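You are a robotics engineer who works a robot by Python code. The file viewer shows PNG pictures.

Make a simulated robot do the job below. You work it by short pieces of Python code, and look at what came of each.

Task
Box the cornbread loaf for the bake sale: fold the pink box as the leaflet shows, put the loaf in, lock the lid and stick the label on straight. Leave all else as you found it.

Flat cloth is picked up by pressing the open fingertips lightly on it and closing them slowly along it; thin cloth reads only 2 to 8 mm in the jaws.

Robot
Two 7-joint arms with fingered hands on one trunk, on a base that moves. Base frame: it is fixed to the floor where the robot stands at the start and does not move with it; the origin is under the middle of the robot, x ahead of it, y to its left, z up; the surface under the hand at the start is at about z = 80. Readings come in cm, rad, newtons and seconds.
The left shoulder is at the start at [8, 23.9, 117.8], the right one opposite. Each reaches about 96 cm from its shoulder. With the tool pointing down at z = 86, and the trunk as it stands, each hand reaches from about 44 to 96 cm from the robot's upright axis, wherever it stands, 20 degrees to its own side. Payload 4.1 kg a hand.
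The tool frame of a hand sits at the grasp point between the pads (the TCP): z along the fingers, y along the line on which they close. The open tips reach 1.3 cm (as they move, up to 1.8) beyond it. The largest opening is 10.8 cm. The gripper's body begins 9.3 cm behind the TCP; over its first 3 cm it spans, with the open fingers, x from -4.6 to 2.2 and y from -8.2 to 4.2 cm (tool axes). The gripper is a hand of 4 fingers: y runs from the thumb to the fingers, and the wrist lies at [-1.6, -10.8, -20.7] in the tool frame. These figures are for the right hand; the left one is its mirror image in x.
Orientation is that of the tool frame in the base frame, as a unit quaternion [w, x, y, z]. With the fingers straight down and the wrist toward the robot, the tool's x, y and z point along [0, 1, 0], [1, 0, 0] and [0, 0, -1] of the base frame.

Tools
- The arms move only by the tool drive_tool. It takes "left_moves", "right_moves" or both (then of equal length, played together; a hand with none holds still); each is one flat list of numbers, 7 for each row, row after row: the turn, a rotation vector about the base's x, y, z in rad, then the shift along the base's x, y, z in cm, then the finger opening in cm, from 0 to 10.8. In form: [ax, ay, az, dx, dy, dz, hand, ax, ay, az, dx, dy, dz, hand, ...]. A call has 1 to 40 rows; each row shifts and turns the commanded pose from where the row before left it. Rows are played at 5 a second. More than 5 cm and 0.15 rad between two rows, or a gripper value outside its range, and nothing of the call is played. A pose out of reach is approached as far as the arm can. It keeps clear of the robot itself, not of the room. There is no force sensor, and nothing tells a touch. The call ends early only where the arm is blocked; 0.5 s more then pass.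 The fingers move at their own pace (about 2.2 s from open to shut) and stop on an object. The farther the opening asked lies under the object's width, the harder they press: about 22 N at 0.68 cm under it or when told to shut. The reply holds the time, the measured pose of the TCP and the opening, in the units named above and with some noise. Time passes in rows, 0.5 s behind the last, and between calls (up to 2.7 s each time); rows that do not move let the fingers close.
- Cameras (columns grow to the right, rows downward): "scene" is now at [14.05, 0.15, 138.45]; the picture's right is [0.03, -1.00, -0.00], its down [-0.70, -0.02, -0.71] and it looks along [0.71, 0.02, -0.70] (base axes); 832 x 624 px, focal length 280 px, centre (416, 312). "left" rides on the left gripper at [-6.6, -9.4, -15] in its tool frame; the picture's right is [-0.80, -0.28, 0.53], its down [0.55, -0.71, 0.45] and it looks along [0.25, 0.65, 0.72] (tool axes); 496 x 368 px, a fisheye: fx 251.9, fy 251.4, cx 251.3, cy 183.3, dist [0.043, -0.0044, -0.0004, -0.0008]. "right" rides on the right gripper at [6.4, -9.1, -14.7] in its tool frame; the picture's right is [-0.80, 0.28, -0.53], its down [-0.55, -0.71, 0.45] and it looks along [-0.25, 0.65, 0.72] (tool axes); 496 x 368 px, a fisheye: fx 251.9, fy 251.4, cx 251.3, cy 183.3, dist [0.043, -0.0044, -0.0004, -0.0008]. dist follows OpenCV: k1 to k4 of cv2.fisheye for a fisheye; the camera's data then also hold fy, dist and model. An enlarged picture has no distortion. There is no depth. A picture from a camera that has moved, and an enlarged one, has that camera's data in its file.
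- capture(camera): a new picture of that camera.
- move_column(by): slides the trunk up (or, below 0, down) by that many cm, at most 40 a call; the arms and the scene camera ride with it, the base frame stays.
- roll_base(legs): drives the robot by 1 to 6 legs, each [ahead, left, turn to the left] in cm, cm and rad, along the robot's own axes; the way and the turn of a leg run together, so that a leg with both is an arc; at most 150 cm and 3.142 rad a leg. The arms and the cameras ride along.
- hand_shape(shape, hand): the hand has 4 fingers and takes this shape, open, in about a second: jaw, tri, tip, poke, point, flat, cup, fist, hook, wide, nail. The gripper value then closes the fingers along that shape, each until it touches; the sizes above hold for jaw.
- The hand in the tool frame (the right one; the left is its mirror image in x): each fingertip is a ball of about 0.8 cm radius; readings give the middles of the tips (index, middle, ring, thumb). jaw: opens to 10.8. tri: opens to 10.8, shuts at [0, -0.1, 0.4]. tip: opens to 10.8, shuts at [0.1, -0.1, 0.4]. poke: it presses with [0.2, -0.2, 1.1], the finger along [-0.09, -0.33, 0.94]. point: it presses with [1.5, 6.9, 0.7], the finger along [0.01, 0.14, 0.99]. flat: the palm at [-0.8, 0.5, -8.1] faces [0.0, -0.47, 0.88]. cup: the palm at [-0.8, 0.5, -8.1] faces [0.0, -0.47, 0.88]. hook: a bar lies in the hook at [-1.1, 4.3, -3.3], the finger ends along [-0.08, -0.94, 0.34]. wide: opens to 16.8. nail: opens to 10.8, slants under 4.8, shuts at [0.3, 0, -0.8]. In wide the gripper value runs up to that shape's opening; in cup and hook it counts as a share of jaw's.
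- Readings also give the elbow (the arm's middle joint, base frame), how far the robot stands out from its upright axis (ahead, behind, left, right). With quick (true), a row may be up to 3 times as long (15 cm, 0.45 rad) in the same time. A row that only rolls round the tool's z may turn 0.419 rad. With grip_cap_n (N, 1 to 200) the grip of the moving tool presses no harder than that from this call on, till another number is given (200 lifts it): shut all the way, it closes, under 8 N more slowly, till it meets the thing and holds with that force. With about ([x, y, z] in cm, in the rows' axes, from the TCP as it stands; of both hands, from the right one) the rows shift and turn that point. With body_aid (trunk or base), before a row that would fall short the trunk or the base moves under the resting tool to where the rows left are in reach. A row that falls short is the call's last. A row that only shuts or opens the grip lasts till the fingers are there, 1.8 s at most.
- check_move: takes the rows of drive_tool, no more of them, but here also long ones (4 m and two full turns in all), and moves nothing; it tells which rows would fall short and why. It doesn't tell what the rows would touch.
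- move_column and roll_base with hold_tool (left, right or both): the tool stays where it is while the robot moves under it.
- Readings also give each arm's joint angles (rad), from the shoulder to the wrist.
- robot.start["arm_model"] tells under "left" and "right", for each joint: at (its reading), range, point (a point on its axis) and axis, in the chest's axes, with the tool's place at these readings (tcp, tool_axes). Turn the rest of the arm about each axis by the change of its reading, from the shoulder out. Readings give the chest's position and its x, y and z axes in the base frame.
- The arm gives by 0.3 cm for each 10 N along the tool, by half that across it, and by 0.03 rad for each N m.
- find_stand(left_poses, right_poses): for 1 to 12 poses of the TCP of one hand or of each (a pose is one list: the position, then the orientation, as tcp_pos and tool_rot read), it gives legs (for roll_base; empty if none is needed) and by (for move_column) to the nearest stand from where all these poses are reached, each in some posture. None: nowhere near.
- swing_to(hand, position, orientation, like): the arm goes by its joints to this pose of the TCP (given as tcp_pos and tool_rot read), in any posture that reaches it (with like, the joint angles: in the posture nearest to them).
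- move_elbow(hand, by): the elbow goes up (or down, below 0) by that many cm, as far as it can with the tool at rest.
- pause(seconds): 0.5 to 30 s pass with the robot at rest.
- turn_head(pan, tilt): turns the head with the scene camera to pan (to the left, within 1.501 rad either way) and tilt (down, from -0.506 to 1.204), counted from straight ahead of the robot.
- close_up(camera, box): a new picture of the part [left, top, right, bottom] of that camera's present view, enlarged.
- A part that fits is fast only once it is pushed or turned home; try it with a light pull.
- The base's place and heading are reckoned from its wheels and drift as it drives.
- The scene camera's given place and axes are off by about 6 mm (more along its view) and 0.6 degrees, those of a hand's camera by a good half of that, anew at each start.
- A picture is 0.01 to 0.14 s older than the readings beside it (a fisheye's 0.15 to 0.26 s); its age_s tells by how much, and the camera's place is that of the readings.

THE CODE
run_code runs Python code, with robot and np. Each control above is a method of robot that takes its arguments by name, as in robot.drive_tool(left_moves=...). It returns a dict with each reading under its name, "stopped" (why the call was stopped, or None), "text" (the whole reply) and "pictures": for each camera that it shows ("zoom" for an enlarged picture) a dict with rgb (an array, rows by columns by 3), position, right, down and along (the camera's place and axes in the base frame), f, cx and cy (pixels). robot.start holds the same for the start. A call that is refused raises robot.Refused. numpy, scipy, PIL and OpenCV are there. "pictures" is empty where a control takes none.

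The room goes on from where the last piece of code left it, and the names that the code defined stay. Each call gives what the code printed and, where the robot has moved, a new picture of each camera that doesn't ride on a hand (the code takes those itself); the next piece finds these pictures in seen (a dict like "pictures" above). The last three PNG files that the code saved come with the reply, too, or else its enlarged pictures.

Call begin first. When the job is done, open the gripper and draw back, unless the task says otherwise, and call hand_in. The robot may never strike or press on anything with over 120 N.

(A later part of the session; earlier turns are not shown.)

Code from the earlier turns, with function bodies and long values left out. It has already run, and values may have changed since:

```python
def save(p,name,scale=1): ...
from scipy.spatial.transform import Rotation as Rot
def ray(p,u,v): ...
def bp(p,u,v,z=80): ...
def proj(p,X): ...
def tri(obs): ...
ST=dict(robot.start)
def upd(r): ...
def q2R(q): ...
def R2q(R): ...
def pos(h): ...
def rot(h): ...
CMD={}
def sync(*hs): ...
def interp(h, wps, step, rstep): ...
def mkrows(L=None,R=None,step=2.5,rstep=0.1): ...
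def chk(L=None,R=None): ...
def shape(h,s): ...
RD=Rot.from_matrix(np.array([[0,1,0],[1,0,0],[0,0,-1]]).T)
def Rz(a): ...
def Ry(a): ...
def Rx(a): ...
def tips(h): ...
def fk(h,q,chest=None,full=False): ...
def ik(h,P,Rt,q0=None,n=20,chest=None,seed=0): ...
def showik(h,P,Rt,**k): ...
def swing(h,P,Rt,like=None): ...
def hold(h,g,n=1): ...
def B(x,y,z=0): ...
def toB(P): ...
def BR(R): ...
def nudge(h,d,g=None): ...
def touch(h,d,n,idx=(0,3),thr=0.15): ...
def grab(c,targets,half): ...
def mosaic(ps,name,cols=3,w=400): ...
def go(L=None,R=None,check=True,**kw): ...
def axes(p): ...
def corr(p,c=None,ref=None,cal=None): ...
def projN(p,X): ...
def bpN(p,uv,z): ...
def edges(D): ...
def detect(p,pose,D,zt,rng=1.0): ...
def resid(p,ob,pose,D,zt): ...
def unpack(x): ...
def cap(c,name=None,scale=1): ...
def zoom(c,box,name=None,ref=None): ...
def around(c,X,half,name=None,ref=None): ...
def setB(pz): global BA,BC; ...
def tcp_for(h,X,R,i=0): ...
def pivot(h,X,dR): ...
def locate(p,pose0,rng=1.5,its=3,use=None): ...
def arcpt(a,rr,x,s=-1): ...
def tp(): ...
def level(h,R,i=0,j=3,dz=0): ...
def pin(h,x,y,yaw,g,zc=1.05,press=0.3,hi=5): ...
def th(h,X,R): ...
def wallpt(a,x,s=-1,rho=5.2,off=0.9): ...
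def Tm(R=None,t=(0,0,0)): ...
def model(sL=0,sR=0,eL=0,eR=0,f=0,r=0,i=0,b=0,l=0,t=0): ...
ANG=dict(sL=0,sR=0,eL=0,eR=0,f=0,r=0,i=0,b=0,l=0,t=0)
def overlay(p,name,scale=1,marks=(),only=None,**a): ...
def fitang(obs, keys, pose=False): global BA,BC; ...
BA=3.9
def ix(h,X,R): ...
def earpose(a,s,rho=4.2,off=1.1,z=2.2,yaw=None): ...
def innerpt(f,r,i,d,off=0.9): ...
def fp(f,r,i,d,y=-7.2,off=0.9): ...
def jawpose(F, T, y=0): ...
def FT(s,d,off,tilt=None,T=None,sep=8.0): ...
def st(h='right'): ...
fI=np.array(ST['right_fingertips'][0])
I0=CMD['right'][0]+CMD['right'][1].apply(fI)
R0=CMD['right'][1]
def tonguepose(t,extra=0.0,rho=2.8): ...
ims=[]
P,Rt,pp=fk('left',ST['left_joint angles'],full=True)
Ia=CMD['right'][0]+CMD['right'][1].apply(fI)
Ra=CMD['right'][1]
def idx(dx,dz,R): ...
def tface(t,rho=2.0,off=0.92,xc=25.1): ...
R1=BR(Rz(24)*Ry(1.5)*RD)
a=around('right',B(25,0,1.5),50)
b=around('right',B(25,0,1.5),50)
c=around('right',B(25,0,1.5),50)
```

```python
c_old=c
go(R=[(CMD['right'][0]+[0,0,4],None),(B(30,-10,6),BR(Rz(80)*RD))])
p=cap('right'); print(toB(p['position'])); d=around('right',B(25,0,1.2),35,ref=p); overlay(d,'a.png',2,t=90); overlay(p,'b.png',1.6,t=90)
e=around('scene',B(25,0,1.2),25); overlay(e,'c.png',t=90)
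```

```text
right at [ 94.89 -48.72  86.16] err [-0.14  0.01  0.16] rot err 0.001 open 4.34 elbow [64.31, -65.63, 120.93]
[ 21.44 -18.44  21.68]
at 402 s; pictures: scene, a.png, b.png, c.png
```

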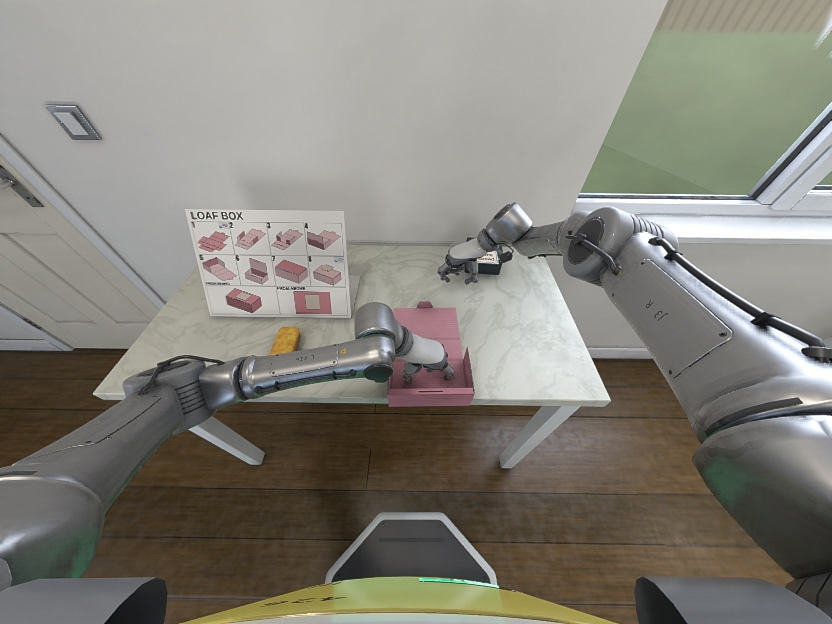

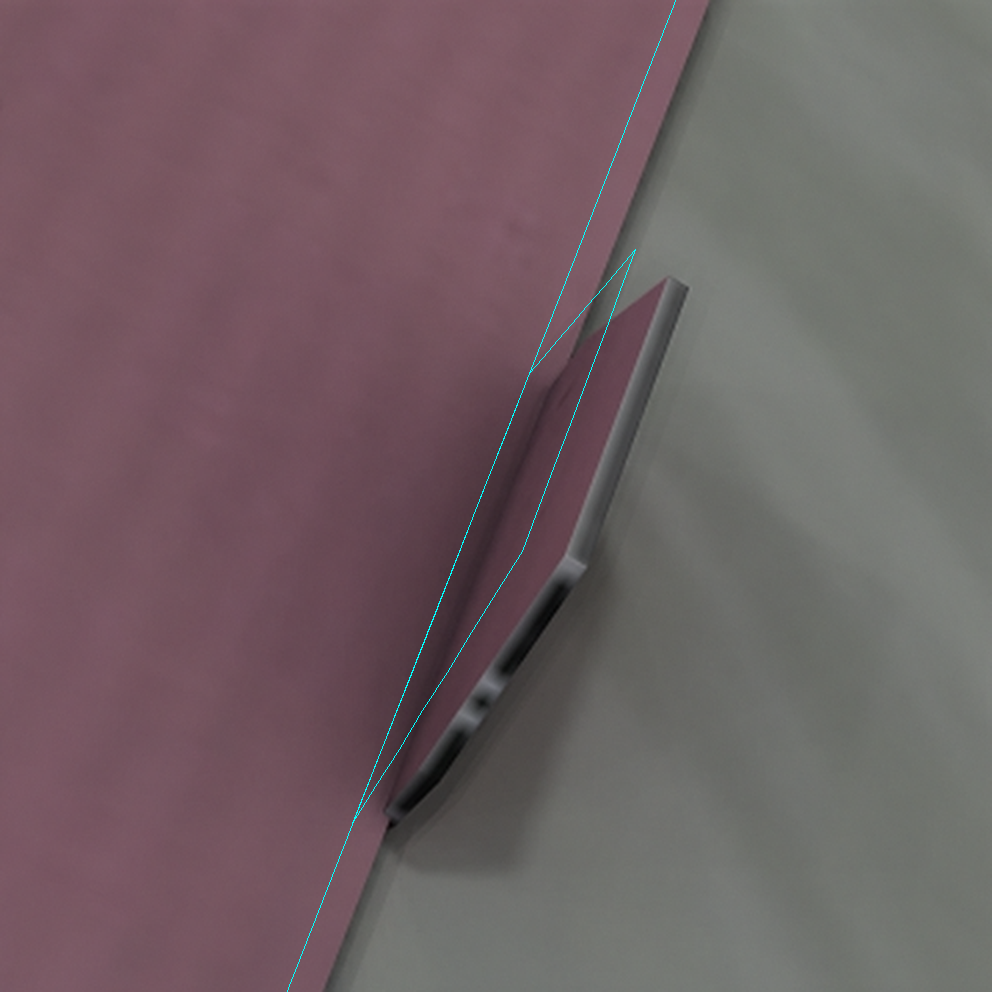

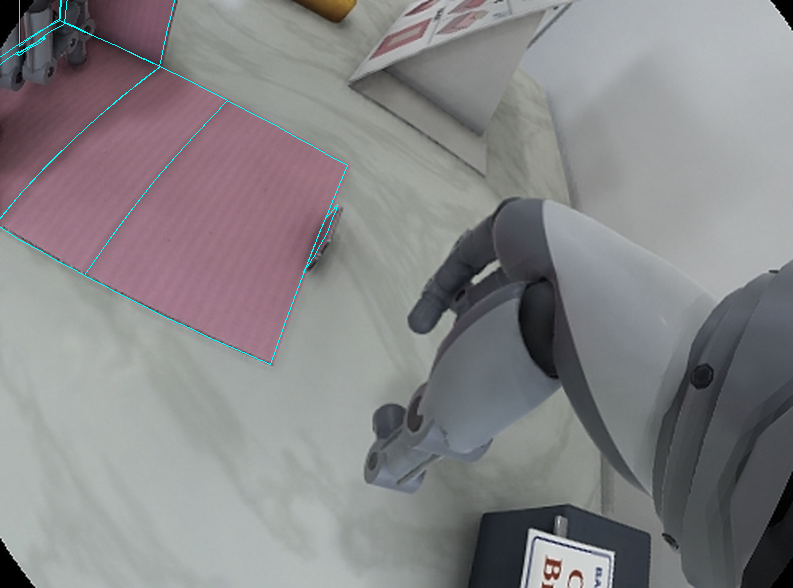

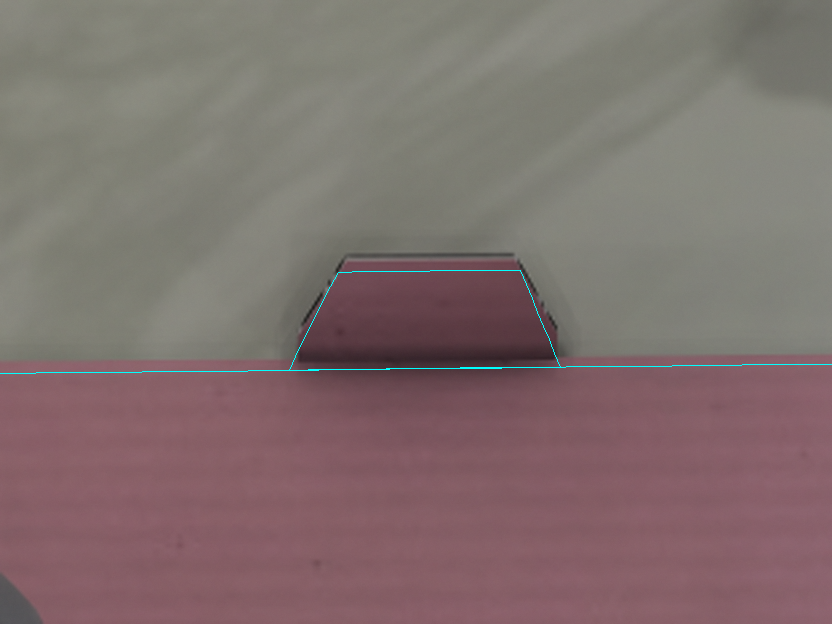

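```python
Rk=BR(Rz(24)*Ry(-6)*RD)
go(R=[ix('right',B(27.8,0,6.5),Rk),ix('right',B(27.6,0,2.2),Rk)],quiet=True); st()
go(R=[tface(t) for t in (85,100,110,120,130,138,144)],step=0.6,quiet=True); st(); b=around('right',B(25,0,1.5),50); overlay(b,'a.png',1.5,t=140)
go(R=[tface(t) for t in (120,100,80)]+[ix('right',B(27.8,0,2.2),Rk)],step=1,quiet=True); st(); c=around('right',B(25,0,1.5),50); overlay(c,'b.png',1.5,t=90)
RG=BR(Rx(22)*RD); print(RG.apply([0,0,1]))
pin_pt=np.array([0.3,0,-0.85])
def lidpose(b,l,pitch,t=95,h=1.9):
    a1,a2,a3=np.radians([b,b+l,b+l+t]); x=6.2+6.93*np.cos(a1)+11.9*np.cos(a2)+h*np.cos(a3); z=0.1+6.93*np.sin(a1)+11.9*np.sin(a2)+h*np.sin(a3)
    R=BR(Ry(-pitch)*Rx(22)*RD); return (B(x+0.12,0,z-0.2)-R.apply(pin_pt),R)
WL=[lidpose(b,l,p) for b,l,p in ((0,0,0),(6,3,5),(12,6,10),(19,8,15),(26,10,19),(33,12,22),(40,13,24))]
chk(R=WL)
```

```text
[array([27.43, -0.1 ,  2.26]), array([22.14, -2.83,  1.76])] err [-0.17 -0.11  0.08] 4.34
[array([24.18, -0.1 ,  1.92]), array([18.8 , -2.53,  1.56])] err [-0.21 -0.01  0.21] 4.59
[array([27.43,  0.18,  2.48]), array([22.11, -2.45,  1.99])] err [-0.15  0.06  0.21] 4.31
[-0.03  0.37 -0.93]
every row is in reach
right fingertips at the last pose, as now bent (base frame): [[84.0, -39.8, 96.1], [79.7, -42.8, 98.0], [79.4, -44.7, 98.1], [78.6, -40.4, 93.7]]
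at 410 s; pictures: scene, a.png, b.png
```

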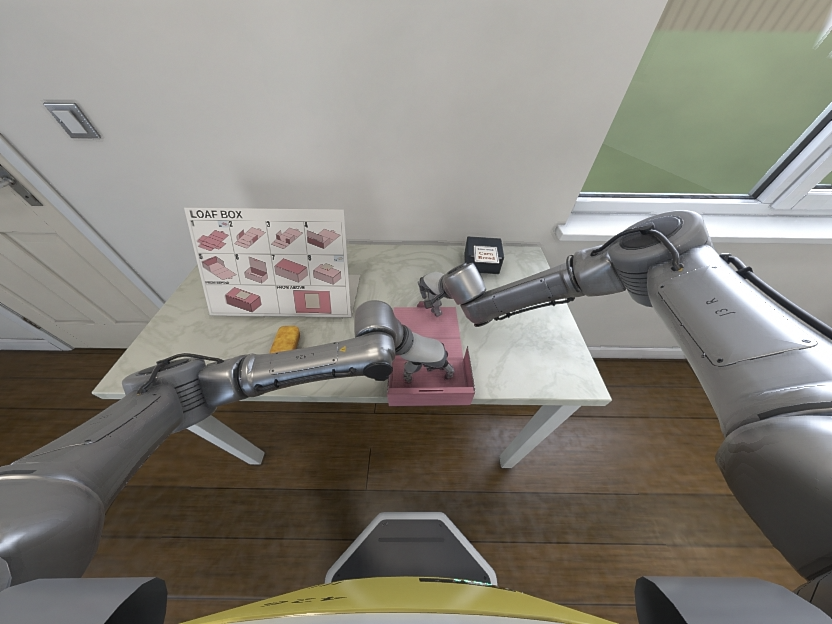

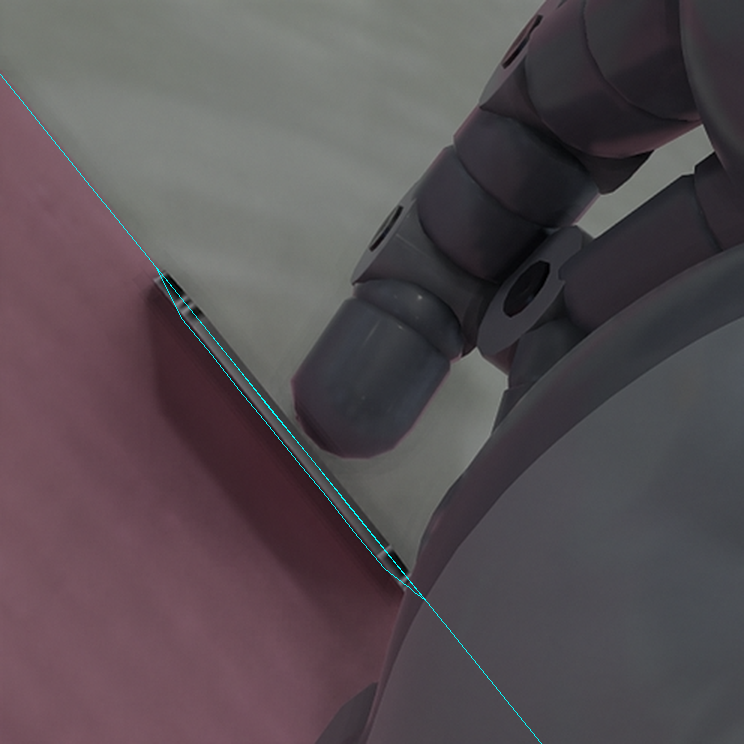

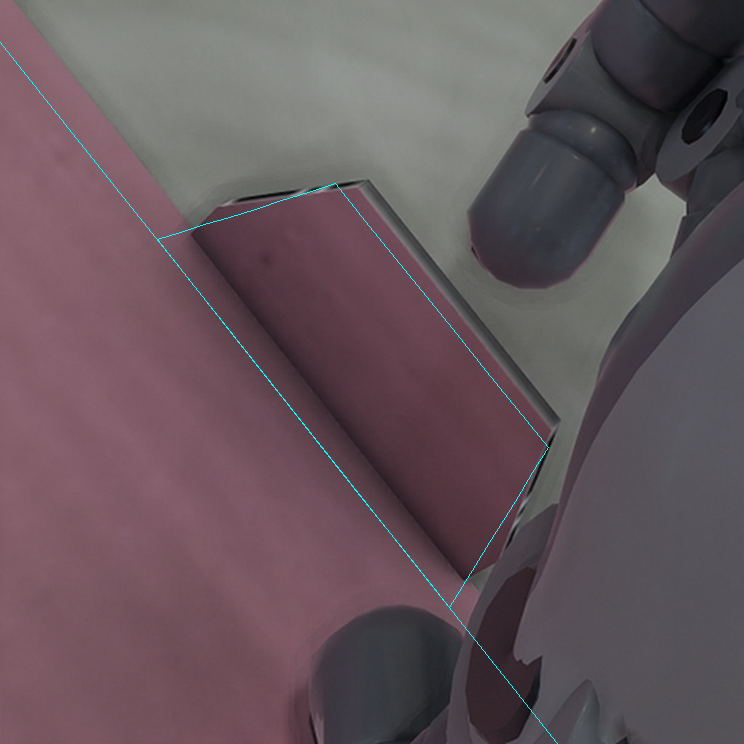

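```python
w0=lidpose(0,0,0,t=92,h=2.0)
go(R=[(w0[0]+[0,0,0.5],BR(Rz(10)*Rx(10)*RD)),w0],step=1,rstep=0.06); st()
r=upd(robot.drive_tool(right_moves=[0,0,0,0,0,0,1.5]*2+[0,0,0,0,0,0,0]*3,grip_cap_n=4)); CMD['right'][2]=0; st()
a=around('right',B(25,0,1.5),50); overlay(a,'a.png',1.2,t=92)
go(R=[lidpose(b,l,p,t=t,h=2.0) for b,l,p,t in ((3,1,3,92),(6,2,6,91),(12,4,11,89),(19,7,17,87))],step=0.8,rstep=0.04); st()
overlay(around('scene',B(16,0,5),70),'b.png',b=19,l=7,t=87); overlay(cap('right'),'c.png',1.6,b=19,l=7,t=87)
```

```text
right at [ 89.13 -38.89  81.28] err [-0.22  0.22  0.28] rot err 0.008 open 4.31 elbow [61.81, -73.86, 116.13]
[array([27.85,  0.11,  2.09]), array([21.9 , -0.15,  2.11])] err [-0.2   0.23  0.28] 4.31
[array([25.73,  0.16,  2.07]), array([24.16,  0.08,  2.3 ])] err [-0.22  0.21  0.32] 0.02
right at [ 87.11 -39.21  88.51] err [-0.21  0.05  0.16] rot err 0.006 open 0.02 elbow [59.08, -79.08, 114.86]
[array([23.46,  0.01,  9.48]), array([21.89, -0.07,  9.24])] err [-0.21  0.07  0.16] 0.02
at 419 s; pictures: scene, a.png, b.png, c.png
```

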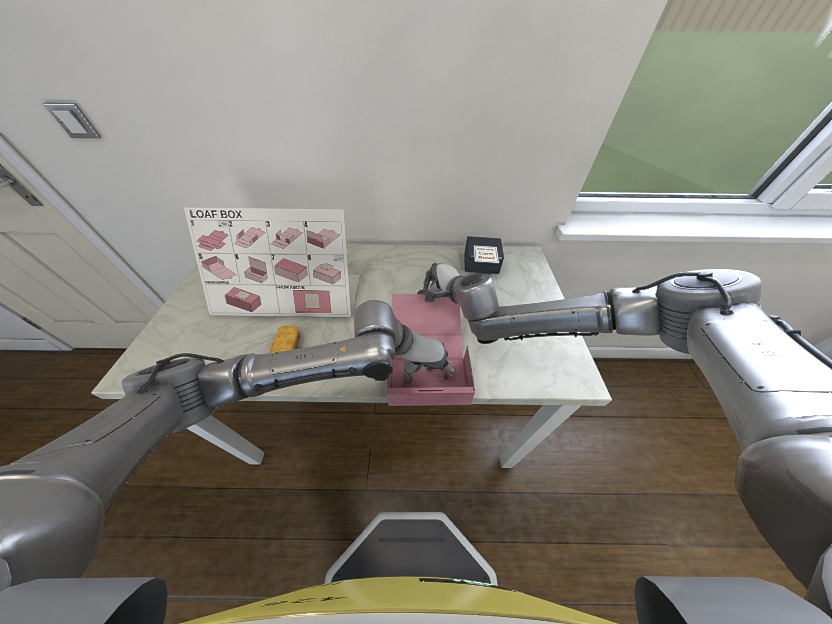

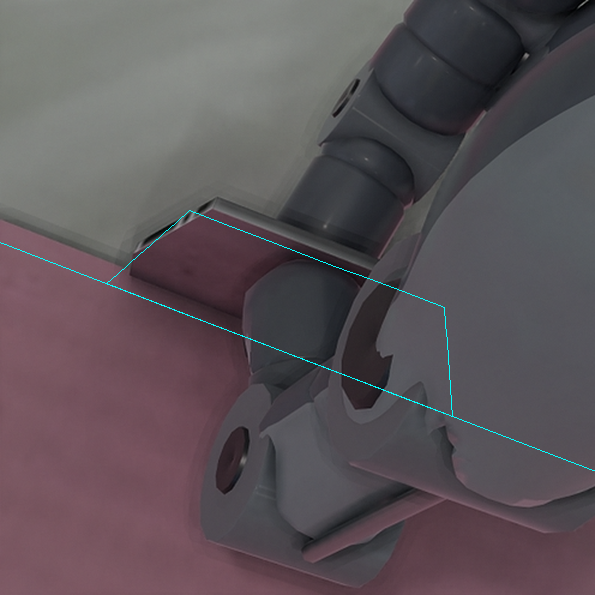

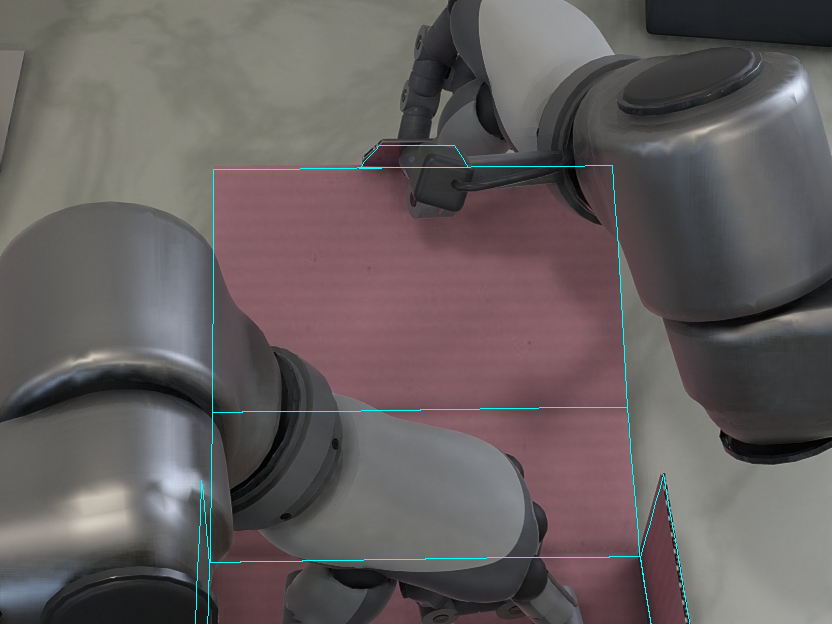

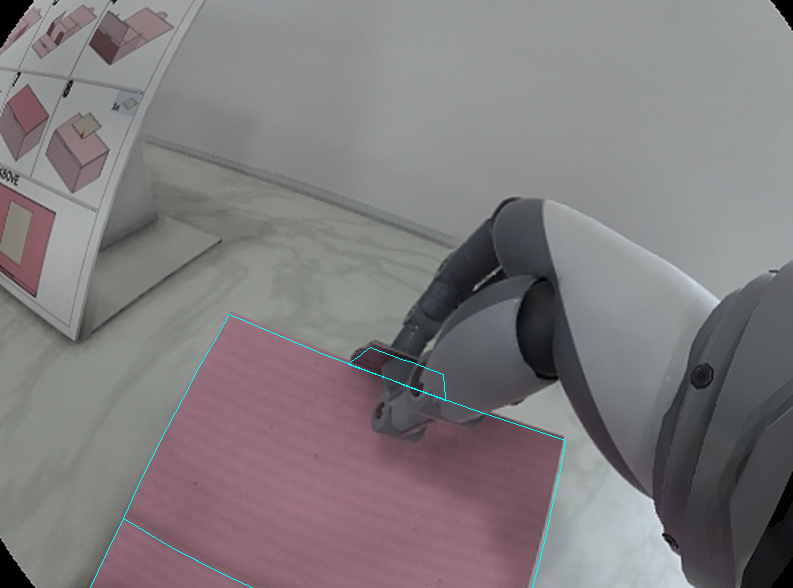

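```python
go(R=[lidpose(b,l,p,t=t,h=2.0) for b,l,p,t in ((26,9,25,86),(33,10,32,85),(40,12,39,84),(47,13,45,83))],step=0.8,rstep=0.04); st()
overlay(around('scene',B(12,0,8),70),'a.png',b=47,l=13,t=83)
hold('right',3.0,2)
go(R=[(CMD['right'][0]+Rz(BA).apply([-1,0,3]),None)]); st()
z=around('scene',B(14,0,6),70); overlay(z,'b.png',b=22,l=0,t=90); overlay(cap('right'),'c.png',1.6,b=22,l=0,t=90)
```

```text
right at [ 80.19 -39.73  96.05] err [-0.14  0.08  0.21] rot err 0.007 open 0.02 elbow [54.96, -82.64, 110.14]
[array([15.99,  0.03, 17.2 ]), array([14.83, -0.07, 16.3 ])] err [-0.13  0.09  0.21] 0.02
right at [ 79.09 -39.94  98.96] err [-0.24 -0.05  0.12] rot err 0.007 open 2.87 elbow [55.42, -83.49, 111.78]
[array([15.96, -0.21, 21.03]), array([12.55, -0.33, 17.84])] err [-0.25 -0.03  0.12] 2.87
at 425 s; pictures: scene, a.png, b.png, c.png
```

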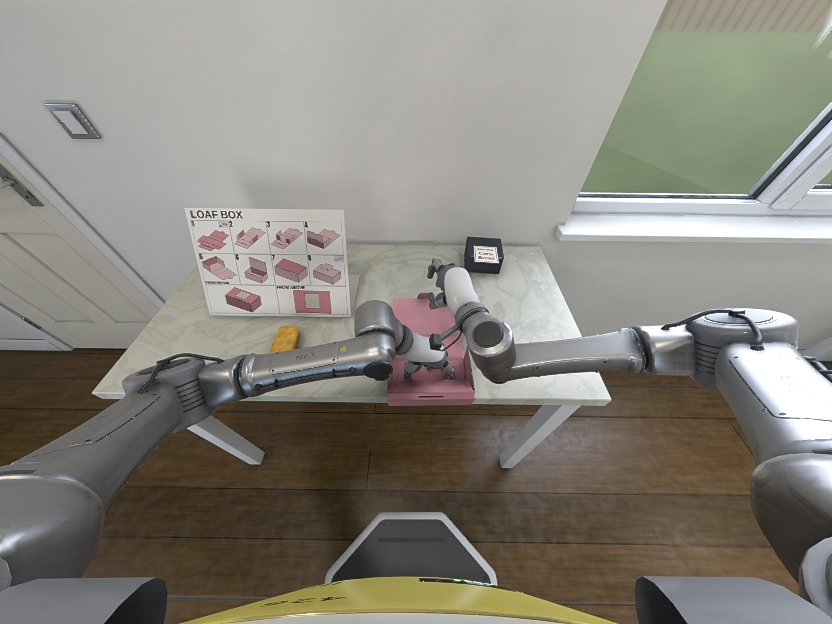

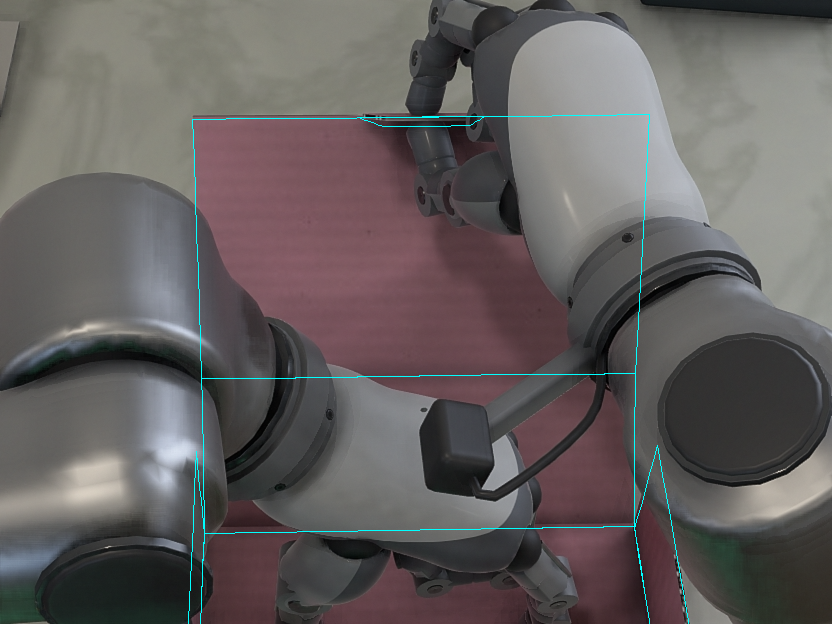

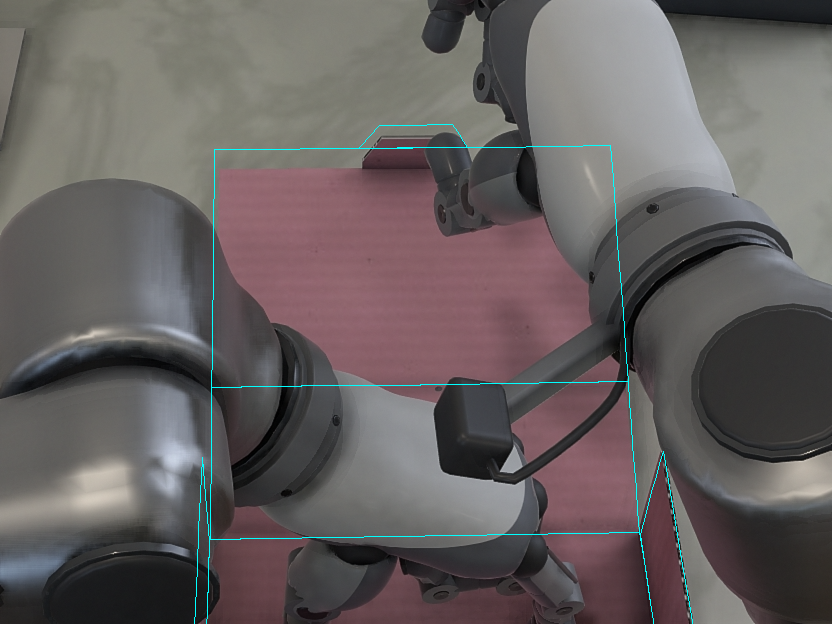

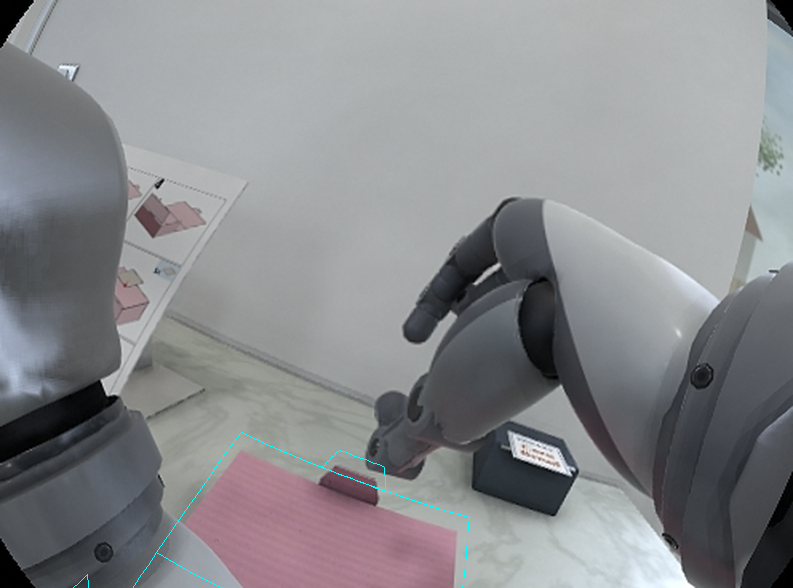

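```python
ANG.update(b=15,l=0,t=90)
go(R=[(B(14,-24,16),BR(Rz(70)*RD))]); shape('right','point')
def repin(h,x,y,R,press=0.4,zc=1.0):
    K=h[0].upper()
    go(**{K:[(CMD[h][0]+[0,0,1.6],None)]},quiet=True)
    R=level(h,R); f=np.array(ST[h+'_fingertips']); m=R.apply((f[0]+f[3])/2)
    go(**{K:[(B(x,y,zc+1.2)-m,R),(B(x,y,zc+0.6)-m,R)]},quiet=True); e=pos(h)-CMD[h][0]
    go(**{K:[(CMD[h][0]-[0,0,0.6+press+e[2]],None)]},step=0.3,quiet=True); print(h,'pinned',toB(tips(h)[0]),toB(tips(h)[3]))
repin('left',0.5,0.3,BR(Ry(-14)*Rz(-85)*RD))
def backpt(b,rho,y=-7.5,off=1.0,l=0):
    r=np.radians(b)
    if rho<=6.93: return B(6.2+rho*np.cos(r)+off*np.sin(r),y,0.1+rho*np.sin(r)-off*np.cos(r))
    r2=np.radians(b+l); d=rho-6.93
    return B(6.2+6.93*np.cos(r)+d*np.cos(r2)+off*np.sin(r2),y,0.1+6.93*np.sin(r)+d*np.sin(r2)-off*np.cos(r2))
RB=BR(Rz(92)*Ry(-28)*RD); RB2=BR(Rz(95)*Ry(-35)*RD)
W=[ix('right',B(22.5,-13,8),RB),ix('right',B(22.5,-12.5,1.7),RB),ix('right',B(22.5,-8.3,1.7),RB)]
W2=[ix('right',backpt(b,rho,y,off,l),R) for b,rho,y,off,l,R in ((20,16,-7.8,2.8,3,RB),(30,14,-7.5,2.4,4,RB2),(42,11.5,-7.5,2.0,3,RB2),(55,8.5,-7.5,1.5,0,RB2),(68,6.2,-7.5,1.2,0,RB2),(80,5.8,-7.5,1.0,0,RB2))]
chk(R=W+W2)
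go(R=W,step=2); st(); overlay(cap('right'),'a.png',1.6); overlay(around('scene',B(14,-4,4),70),'b.png')
```

```text
right at [ 79.94 -64.09  96.29] err [-0.23 -0.15  0.29] rot err 0.009 open 2.87 elbow [51.48, -91.64, 129.03]
right point 0.0 [[1.47, 6.86, -0.06], [-1.19, -0.76, -5.86], [-2.66, -1.26, -6.14], [1.05, 3.65, -2.89]]
left pinned [ 0.77 -4.68  1.08] [0.49 4.96 1.12]
right hand would fall short: row 2, 3, 4, 5, 6 (row 2: the arm is stretched; short by 1.7 cm and 0.07 rad; another posture of the arm reaches the last pose; with body_aid the robot looks for a place from which the rows are in reach)
right fingertips at the last pose, as now bent (base frame): [[72.9, -48.0, 85.9], [77.1, -57.1, 86.7], [78.8, -57.5, 86.9], [74.0, -52.3, 86.4]]
NOT MOVED: right hand would fall short: row 4, 5, 6, 7 (row 4: the arm is stretched; short by 1.7 cm and 0.07 rad; the last pose is in reach with the trunk moved by -10.0 cm; with body_aid the robot looks for a place from which the rows are in reach)
right fingertips at the last pose, as now bent (base frame): [[87.3, -47.7, 82.0], [90.9, -56.9, 84.0], [92.6, -57.3, 84.2], [88.1, -52.0, 83.0]]
[array([ 14.47, -17.39,  16.25]), array([ 13.76, -20.69,  19.18])] err [-0.39 -0.28  0.26] 10.37
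at 433 s; pictures: scene, a.png, b.png
```

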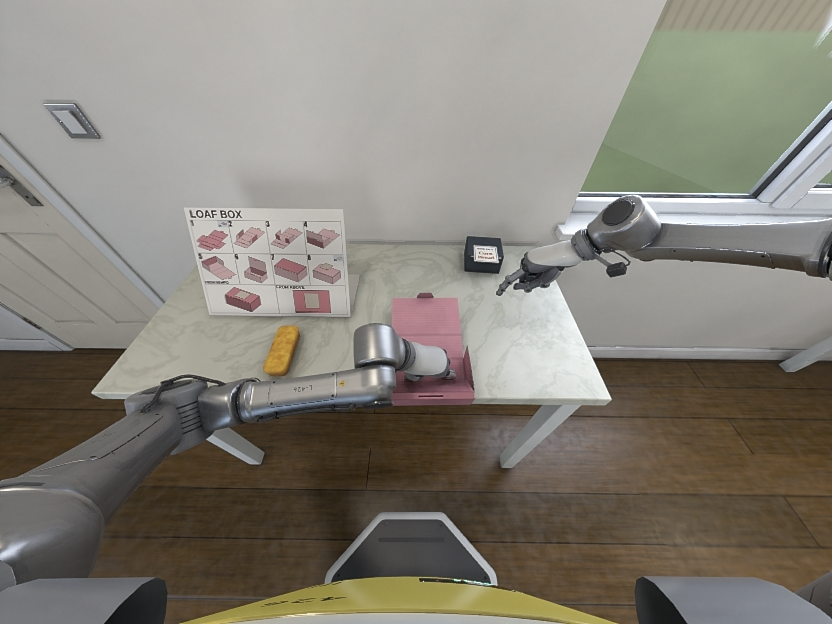

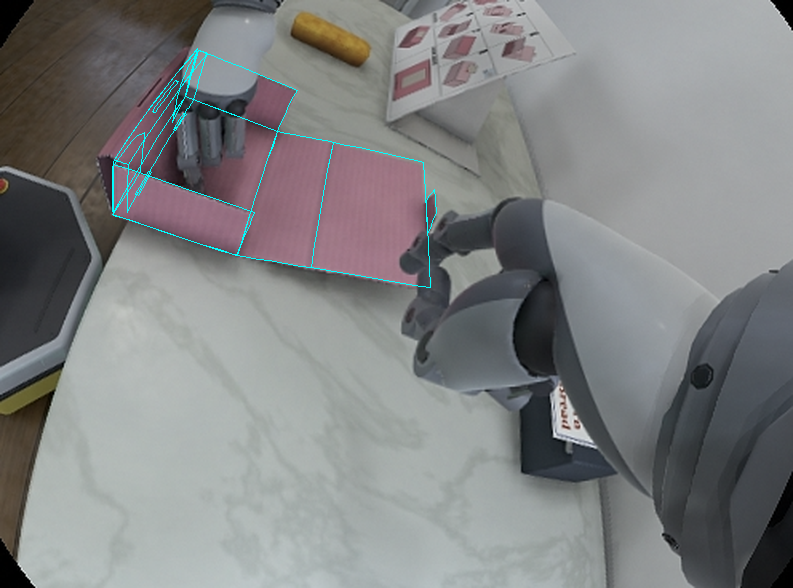

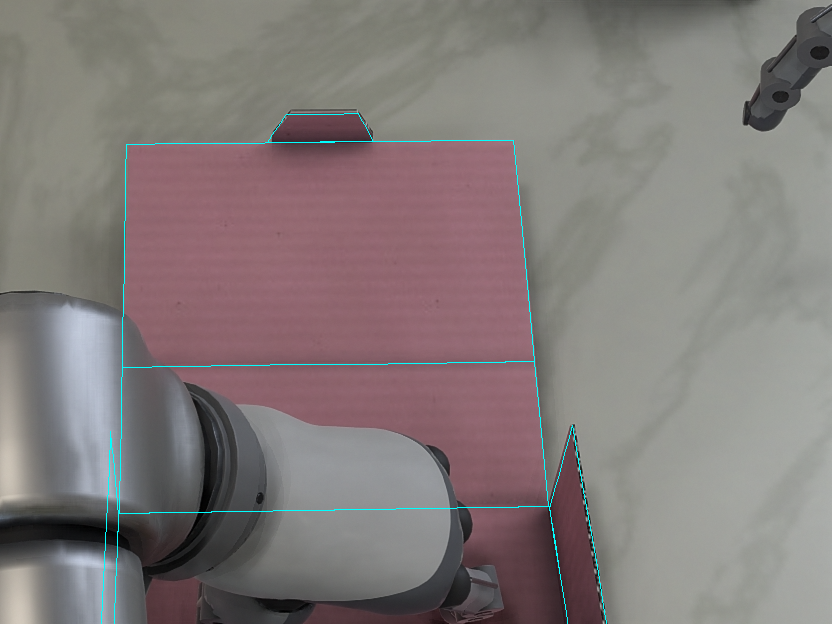

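```python
p=cap('left'); overlay(p,'a.png',1.6)
overlay(around('right',B(-4,-5,4),60),'b.png',1.6)
overlay(around('scene',B(-4,0,4),55),'c.png')
```

```text
at 433 s; pictures: a.png, b.png, c.png
```

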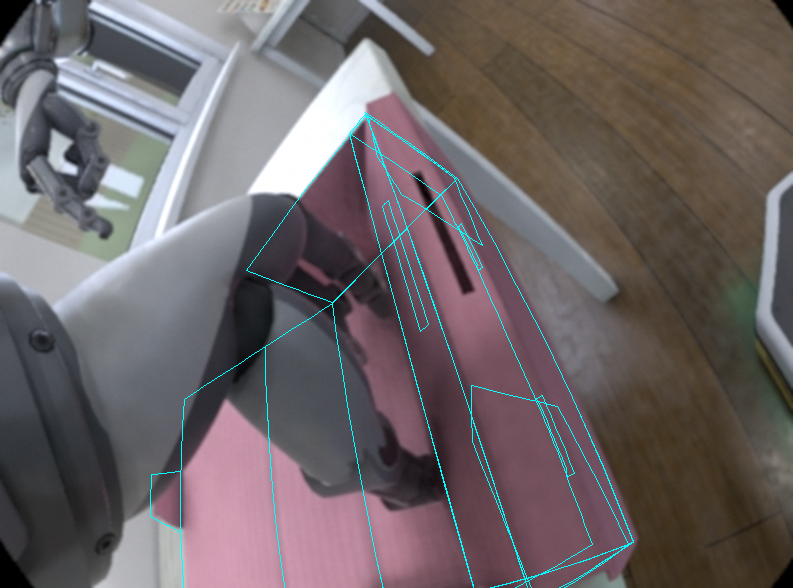

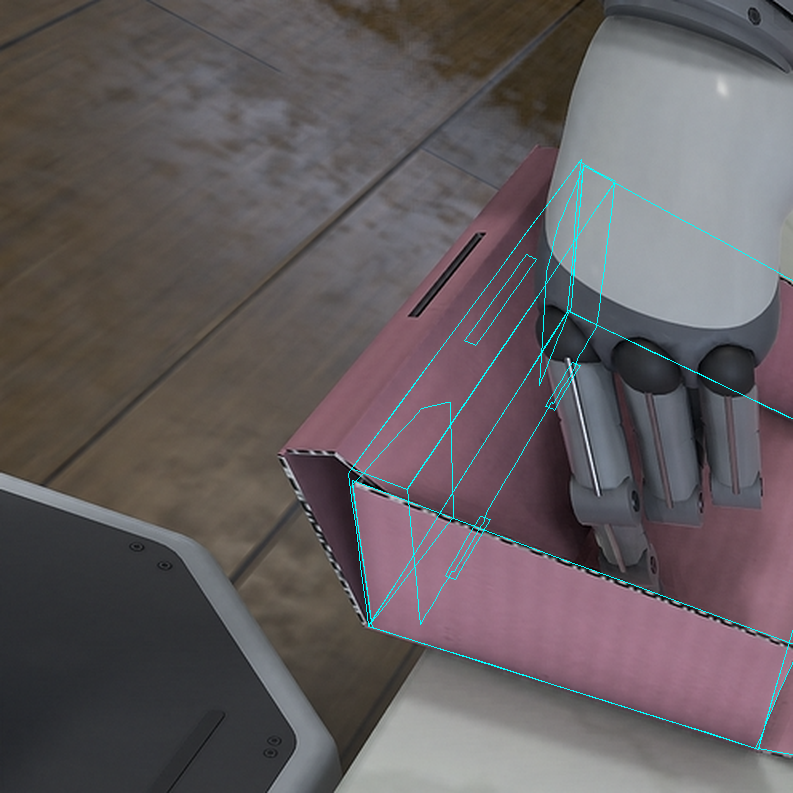

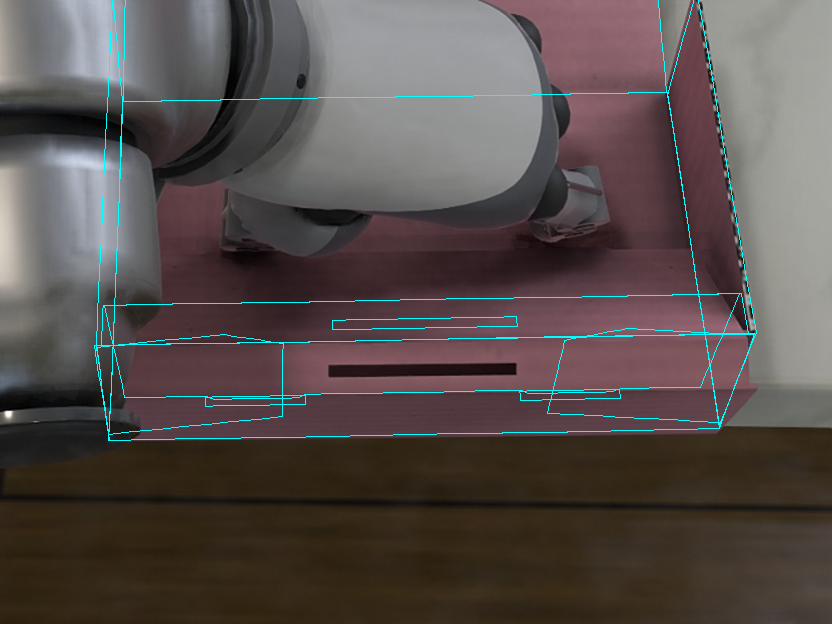

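```python
go(L=[(CMD['left'][0]+[0,0,0.9],None),(CMD['left'][0]+Rz(BA).apply([3,0,1.5]),BR(Ry(-5)*Rz(-85)*RD)),(CMD['left'][0]+Rz(BA).apply([4,0,10]),BR(Rz(-85)*RD)),(B(2,17,15),None)],step=1.5)
go(R=[(B(0,-26,8),BR(Rz(85)*Ry(-20)*RD))])
ANG.update(f=70,r=65,i=65)
p=cap('right'); print(toB(p['position'])); zr=around('right',B(-5,-9,4),45,ref=p); overlay(zr,'a.png',2,only=['front','rim','inner','sideR'])
z=around('scene',B(-2,0,4),60); overlay(z,'b.png'); overlay(cap('left'),'c.png',1.6)
```

```text
left at [ 65.01 -23.91  94.97] err [-0.01  0.08 -0.03] rot err 0.008 open 7.9 elbow [44.35, 15.09, 113.23]
right at [ 66.34 -67.26  88.19] err [-0.03 -0.24  0.19] rot err 0.007 open 10.37 elbow [41.45, -97.2, 121.79]
[ -8.27 -39.92  19.39]
at 440 s; pictures: scene, a.png, b.png, c.png
```

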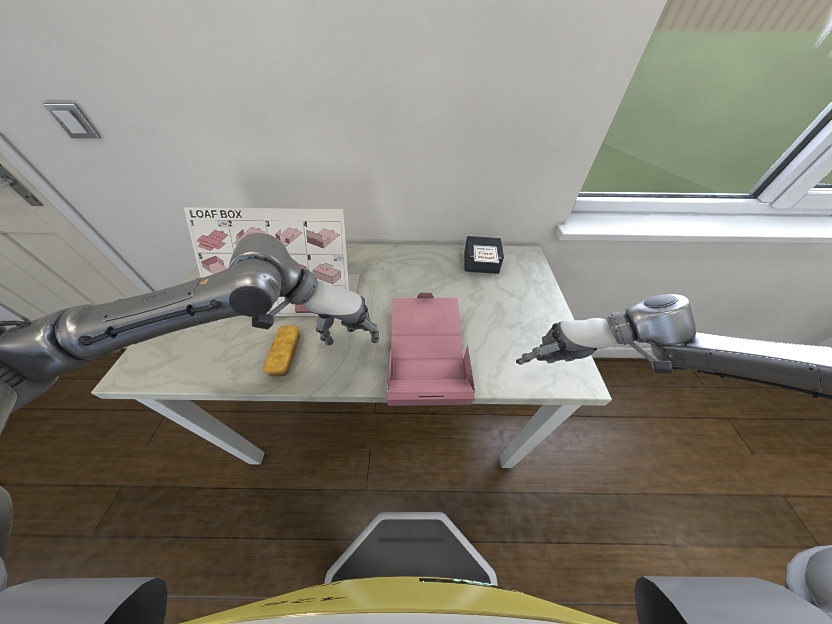

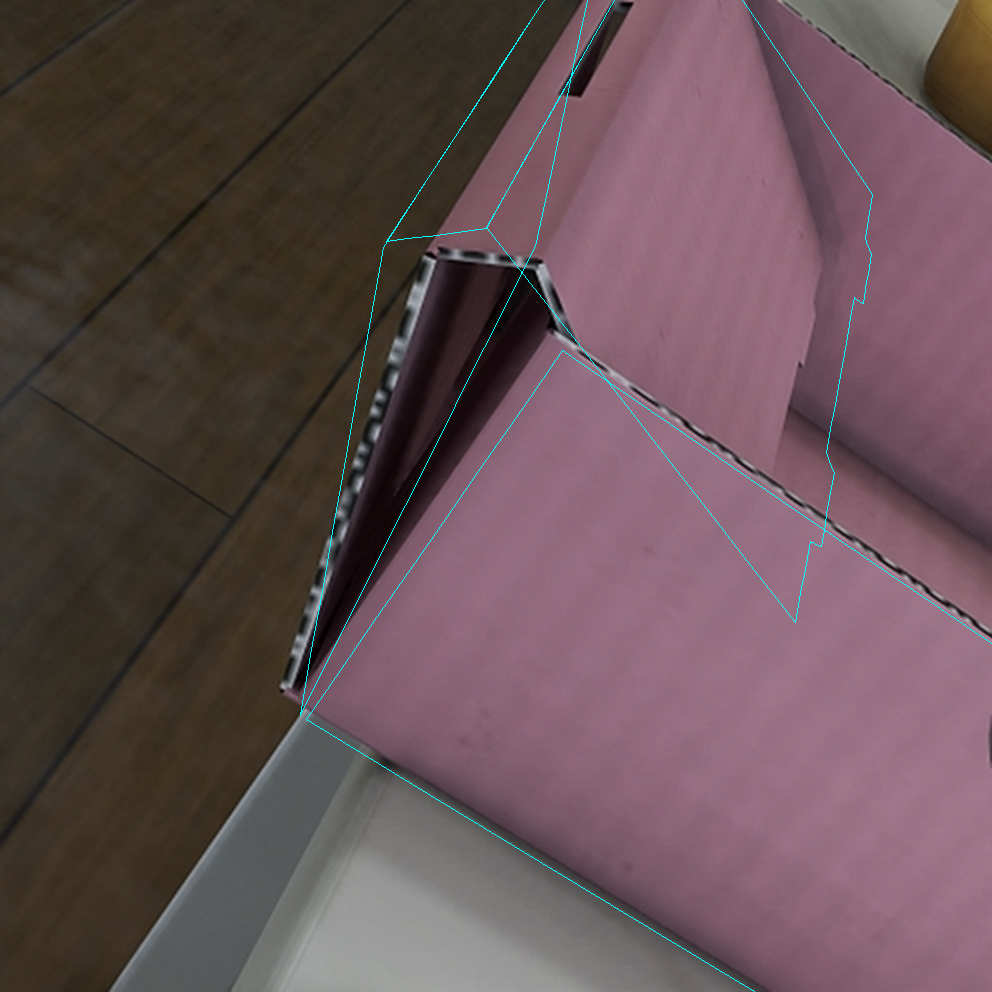

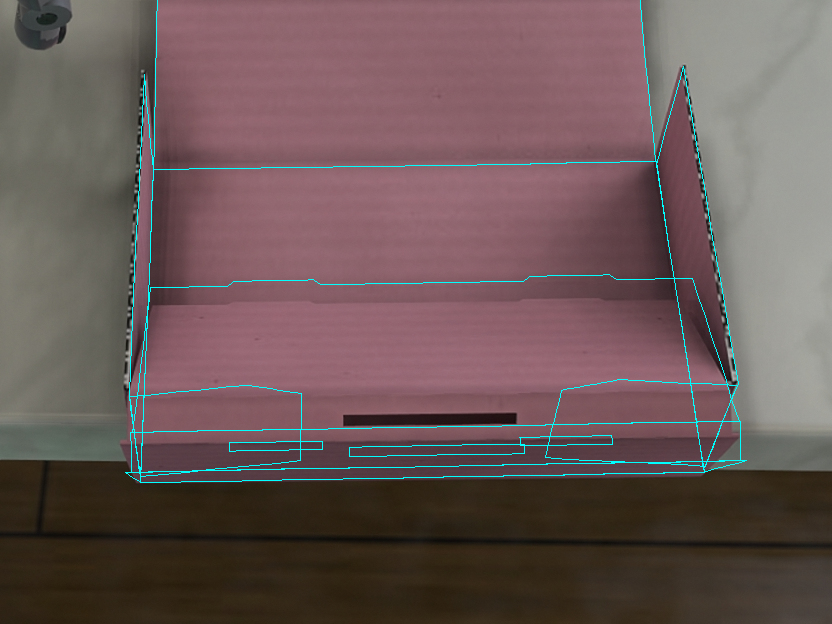

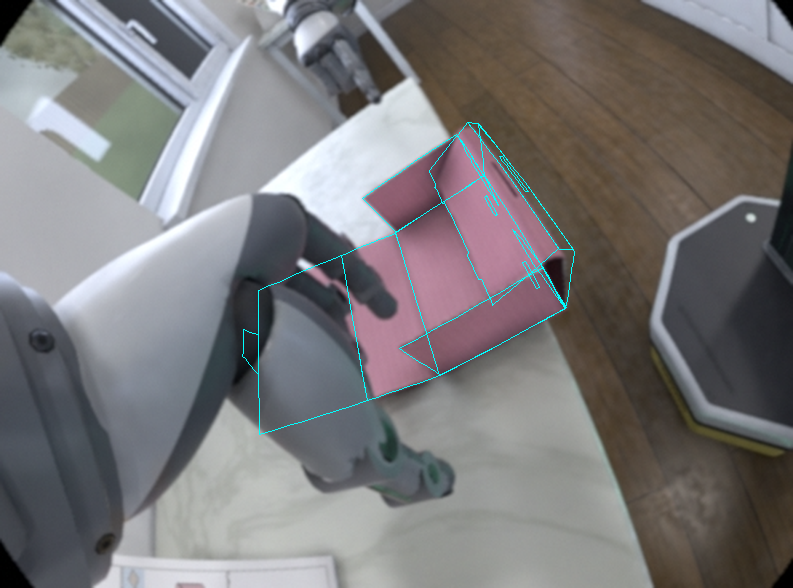

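```python
ANG.update(f=77,r=70,i=72)
fitang([(z,'inner',10,152,306),(z,'inner',1,688,299),(z,'rslot',0,517,424),(z,'rslot',3,343,426),(z,'front',2,120,442),(z,'front',1,741,437),(z,'rim',2,131,399)],['f','r','i'])
go(L=[(B(4,0.6,13),BR(Rz(-88)*RD)),(B(4,0.6,4),BR(Ry(8)*Rz(-90)*RD))])
repin('left',4.0,0.6,BR(Ry(12)*Rz(-90)*RD))
go(R=[(B(-4,-20,14),BR(Rz(50)*RD))]); shape('right','jaw')
r=upd(robot.drive_tool(right_moves=[0,0,0,0,0,0,7.0]*3,grip_cap_n=200)); CMD['right'][2]=7.0
w=jawpose((-1.3,9.5),(-9.6,7.0),0.3); chk(R=[(w[0]+[0,0,3],w[1],w[2]),w,jawpose((-3.9,3.5),(-6.9,3.4),0.3)])
```

```text
{'f': 77.3, 'r': 69.7, 'i': 69.6} [ 64.35 -41.1   80.  ] 4.47 res [ 2.  1. -3. -1.  5.  0.  6.  1.  6.  1.  3. -5.  1.  2.]
left at [ 68.28 -40.06  84.03] err [-0.01  0.13  0.03] rot err 0.007 open 7.9 elbow [52.71, -0.32, 105.83]
left pinned [ 3.99 -4.15  0.99] [4.48 5.3  1.08]
right at [ 61.77 -61.43  94.2 ] err [-0.15 -0.08  0.2 ] rot err 0.009 open 10.37 elbow [33.85, -86.42, 96.42]
right jaw 10.12 [[0.93, 6.07, 0.48], [-0.96, 5.47, 0.56], [-2.88, 5.27, 0.26], [-0.7, -5.71, 0.34]]
right hand would fall short: row 2, 3, 4, 5 (row 2: joint 4, 5, 7 at its end (1 is at the shoulder); short by 0.9 cm and 0.035 rad; another posture of the arm reaches the last pose; with body_aid the robot looks for a place from which the rows are in reach)
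right fingertips at the last pose, as now bent (base frame): [[62.9, -40.2, 84.0], [63.1, -42.0, 84.0], [63.2, -43.7, 84.3], [54.5, -42.0, 83.4]]
at 453 s; pictures: scene
```

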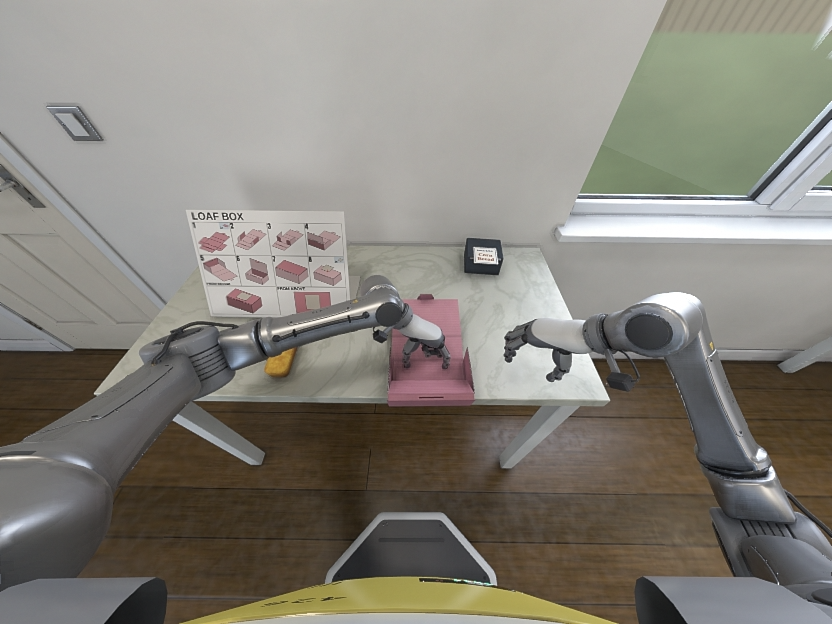

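```python
print(ST['right_joint angles'],ST['left_joint angles'])
def chestat(dx=0,dy=0,dz=0): return (np.array(ST['chest position'])+[dx,dy,dz],np.array(ST['chest axes']).T)
for dx in (0,-8):
    for F,T in (((-1.3,12.5),(-9.6,10)),((-3.9,3.5),(-6.9,3.4))):
        w=jawpose(F,T,0.3); print(dx,F); showik('right',w[0],w[1],q0=[0.6,0.6,-1.1,2,0.2,-1.4,1.4],chest=chestat(dx))
    showik('left',CMD['left'][0],CMD['left'][1],q0=ST['left_joint angles'],chest=chestat(dx))
```

```text
[0.12, 0.679, 0.093, 2.147, -2.005, 1.585, 2.73] [0.859, 0.504, -1.108, 1.709, 1.381, -1.052, -0.339]
0 (-1.3, 12.5)
   [-0.08  0.03 -0.93  2.3  -0.72 -1.5   0.64] margin 0.21 elbow [ 23.11 -61.68  87.12]
0 (-3.9, 3.5)
   [-0.02  0.1  -0.89  2.18 -0.49 -1.58  0.74] margin 0.34 elbow [ 25.66 -64.04  87.12]
   [ 0.91  0.52 -1.18  1.69  1.43 -0.98 -0.34] margin 0.82 elbow [ 53.47  -1.51 106.5 ]
-8 (-1.3, 12.5)
   [ 0.14  0.1  -0.82  2.18 -0.52 -1.52  0.72] margin 0.33 elbow [ 24.07 -63.61  87.82]
-8 (-3.9, 3.5)
   [ 0.21  0.18 -0.84  2.05 -0.28 -1.57  0.85] margin 0.44 elbow [ 26.98 -66.6   88.68]
   [ 0.99  0.4  -1.1   1.34  1.57 -1.06 -0.59] margin 0.80 elbow [ 48.06  -6.62 107.73]
at 453 s; pictures: none, as the robot has not moved
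```

```python
go(R=[(B(-4,-30,26),BR(Rz(50)*RD))])
def reposture(h,P,R,q0=[0.7,0.8,-1.0,2.0,0.9,-1.0,0.4]):
    q=ik(h,np.array(P),R,q0=q0); print(q)
    return swing(h,P,R,q[0])
try: reposture('right',B(0,-28,26),BR(Rz(40)*RD))
except robot.Refused as e: print('refused',e)
```

```text
right at [ 62.42 -71.54 106.18] err [-0.28 -0.22  0.18] rot err 0.003 open 7.07 elbow [35.44, -93.22, 105.04]
[array([ 0.27,  1.51, -0.22,  2.41,  1.41, -1.  ,  0.25])]
right [ 66.47 -68.99 105.99] [0.257, 1.515, -0.222, 2.424, 1.4, -0.988, 0.264] [33.68, -99.97, 124.2]
at 458 s; pictures: scene
```

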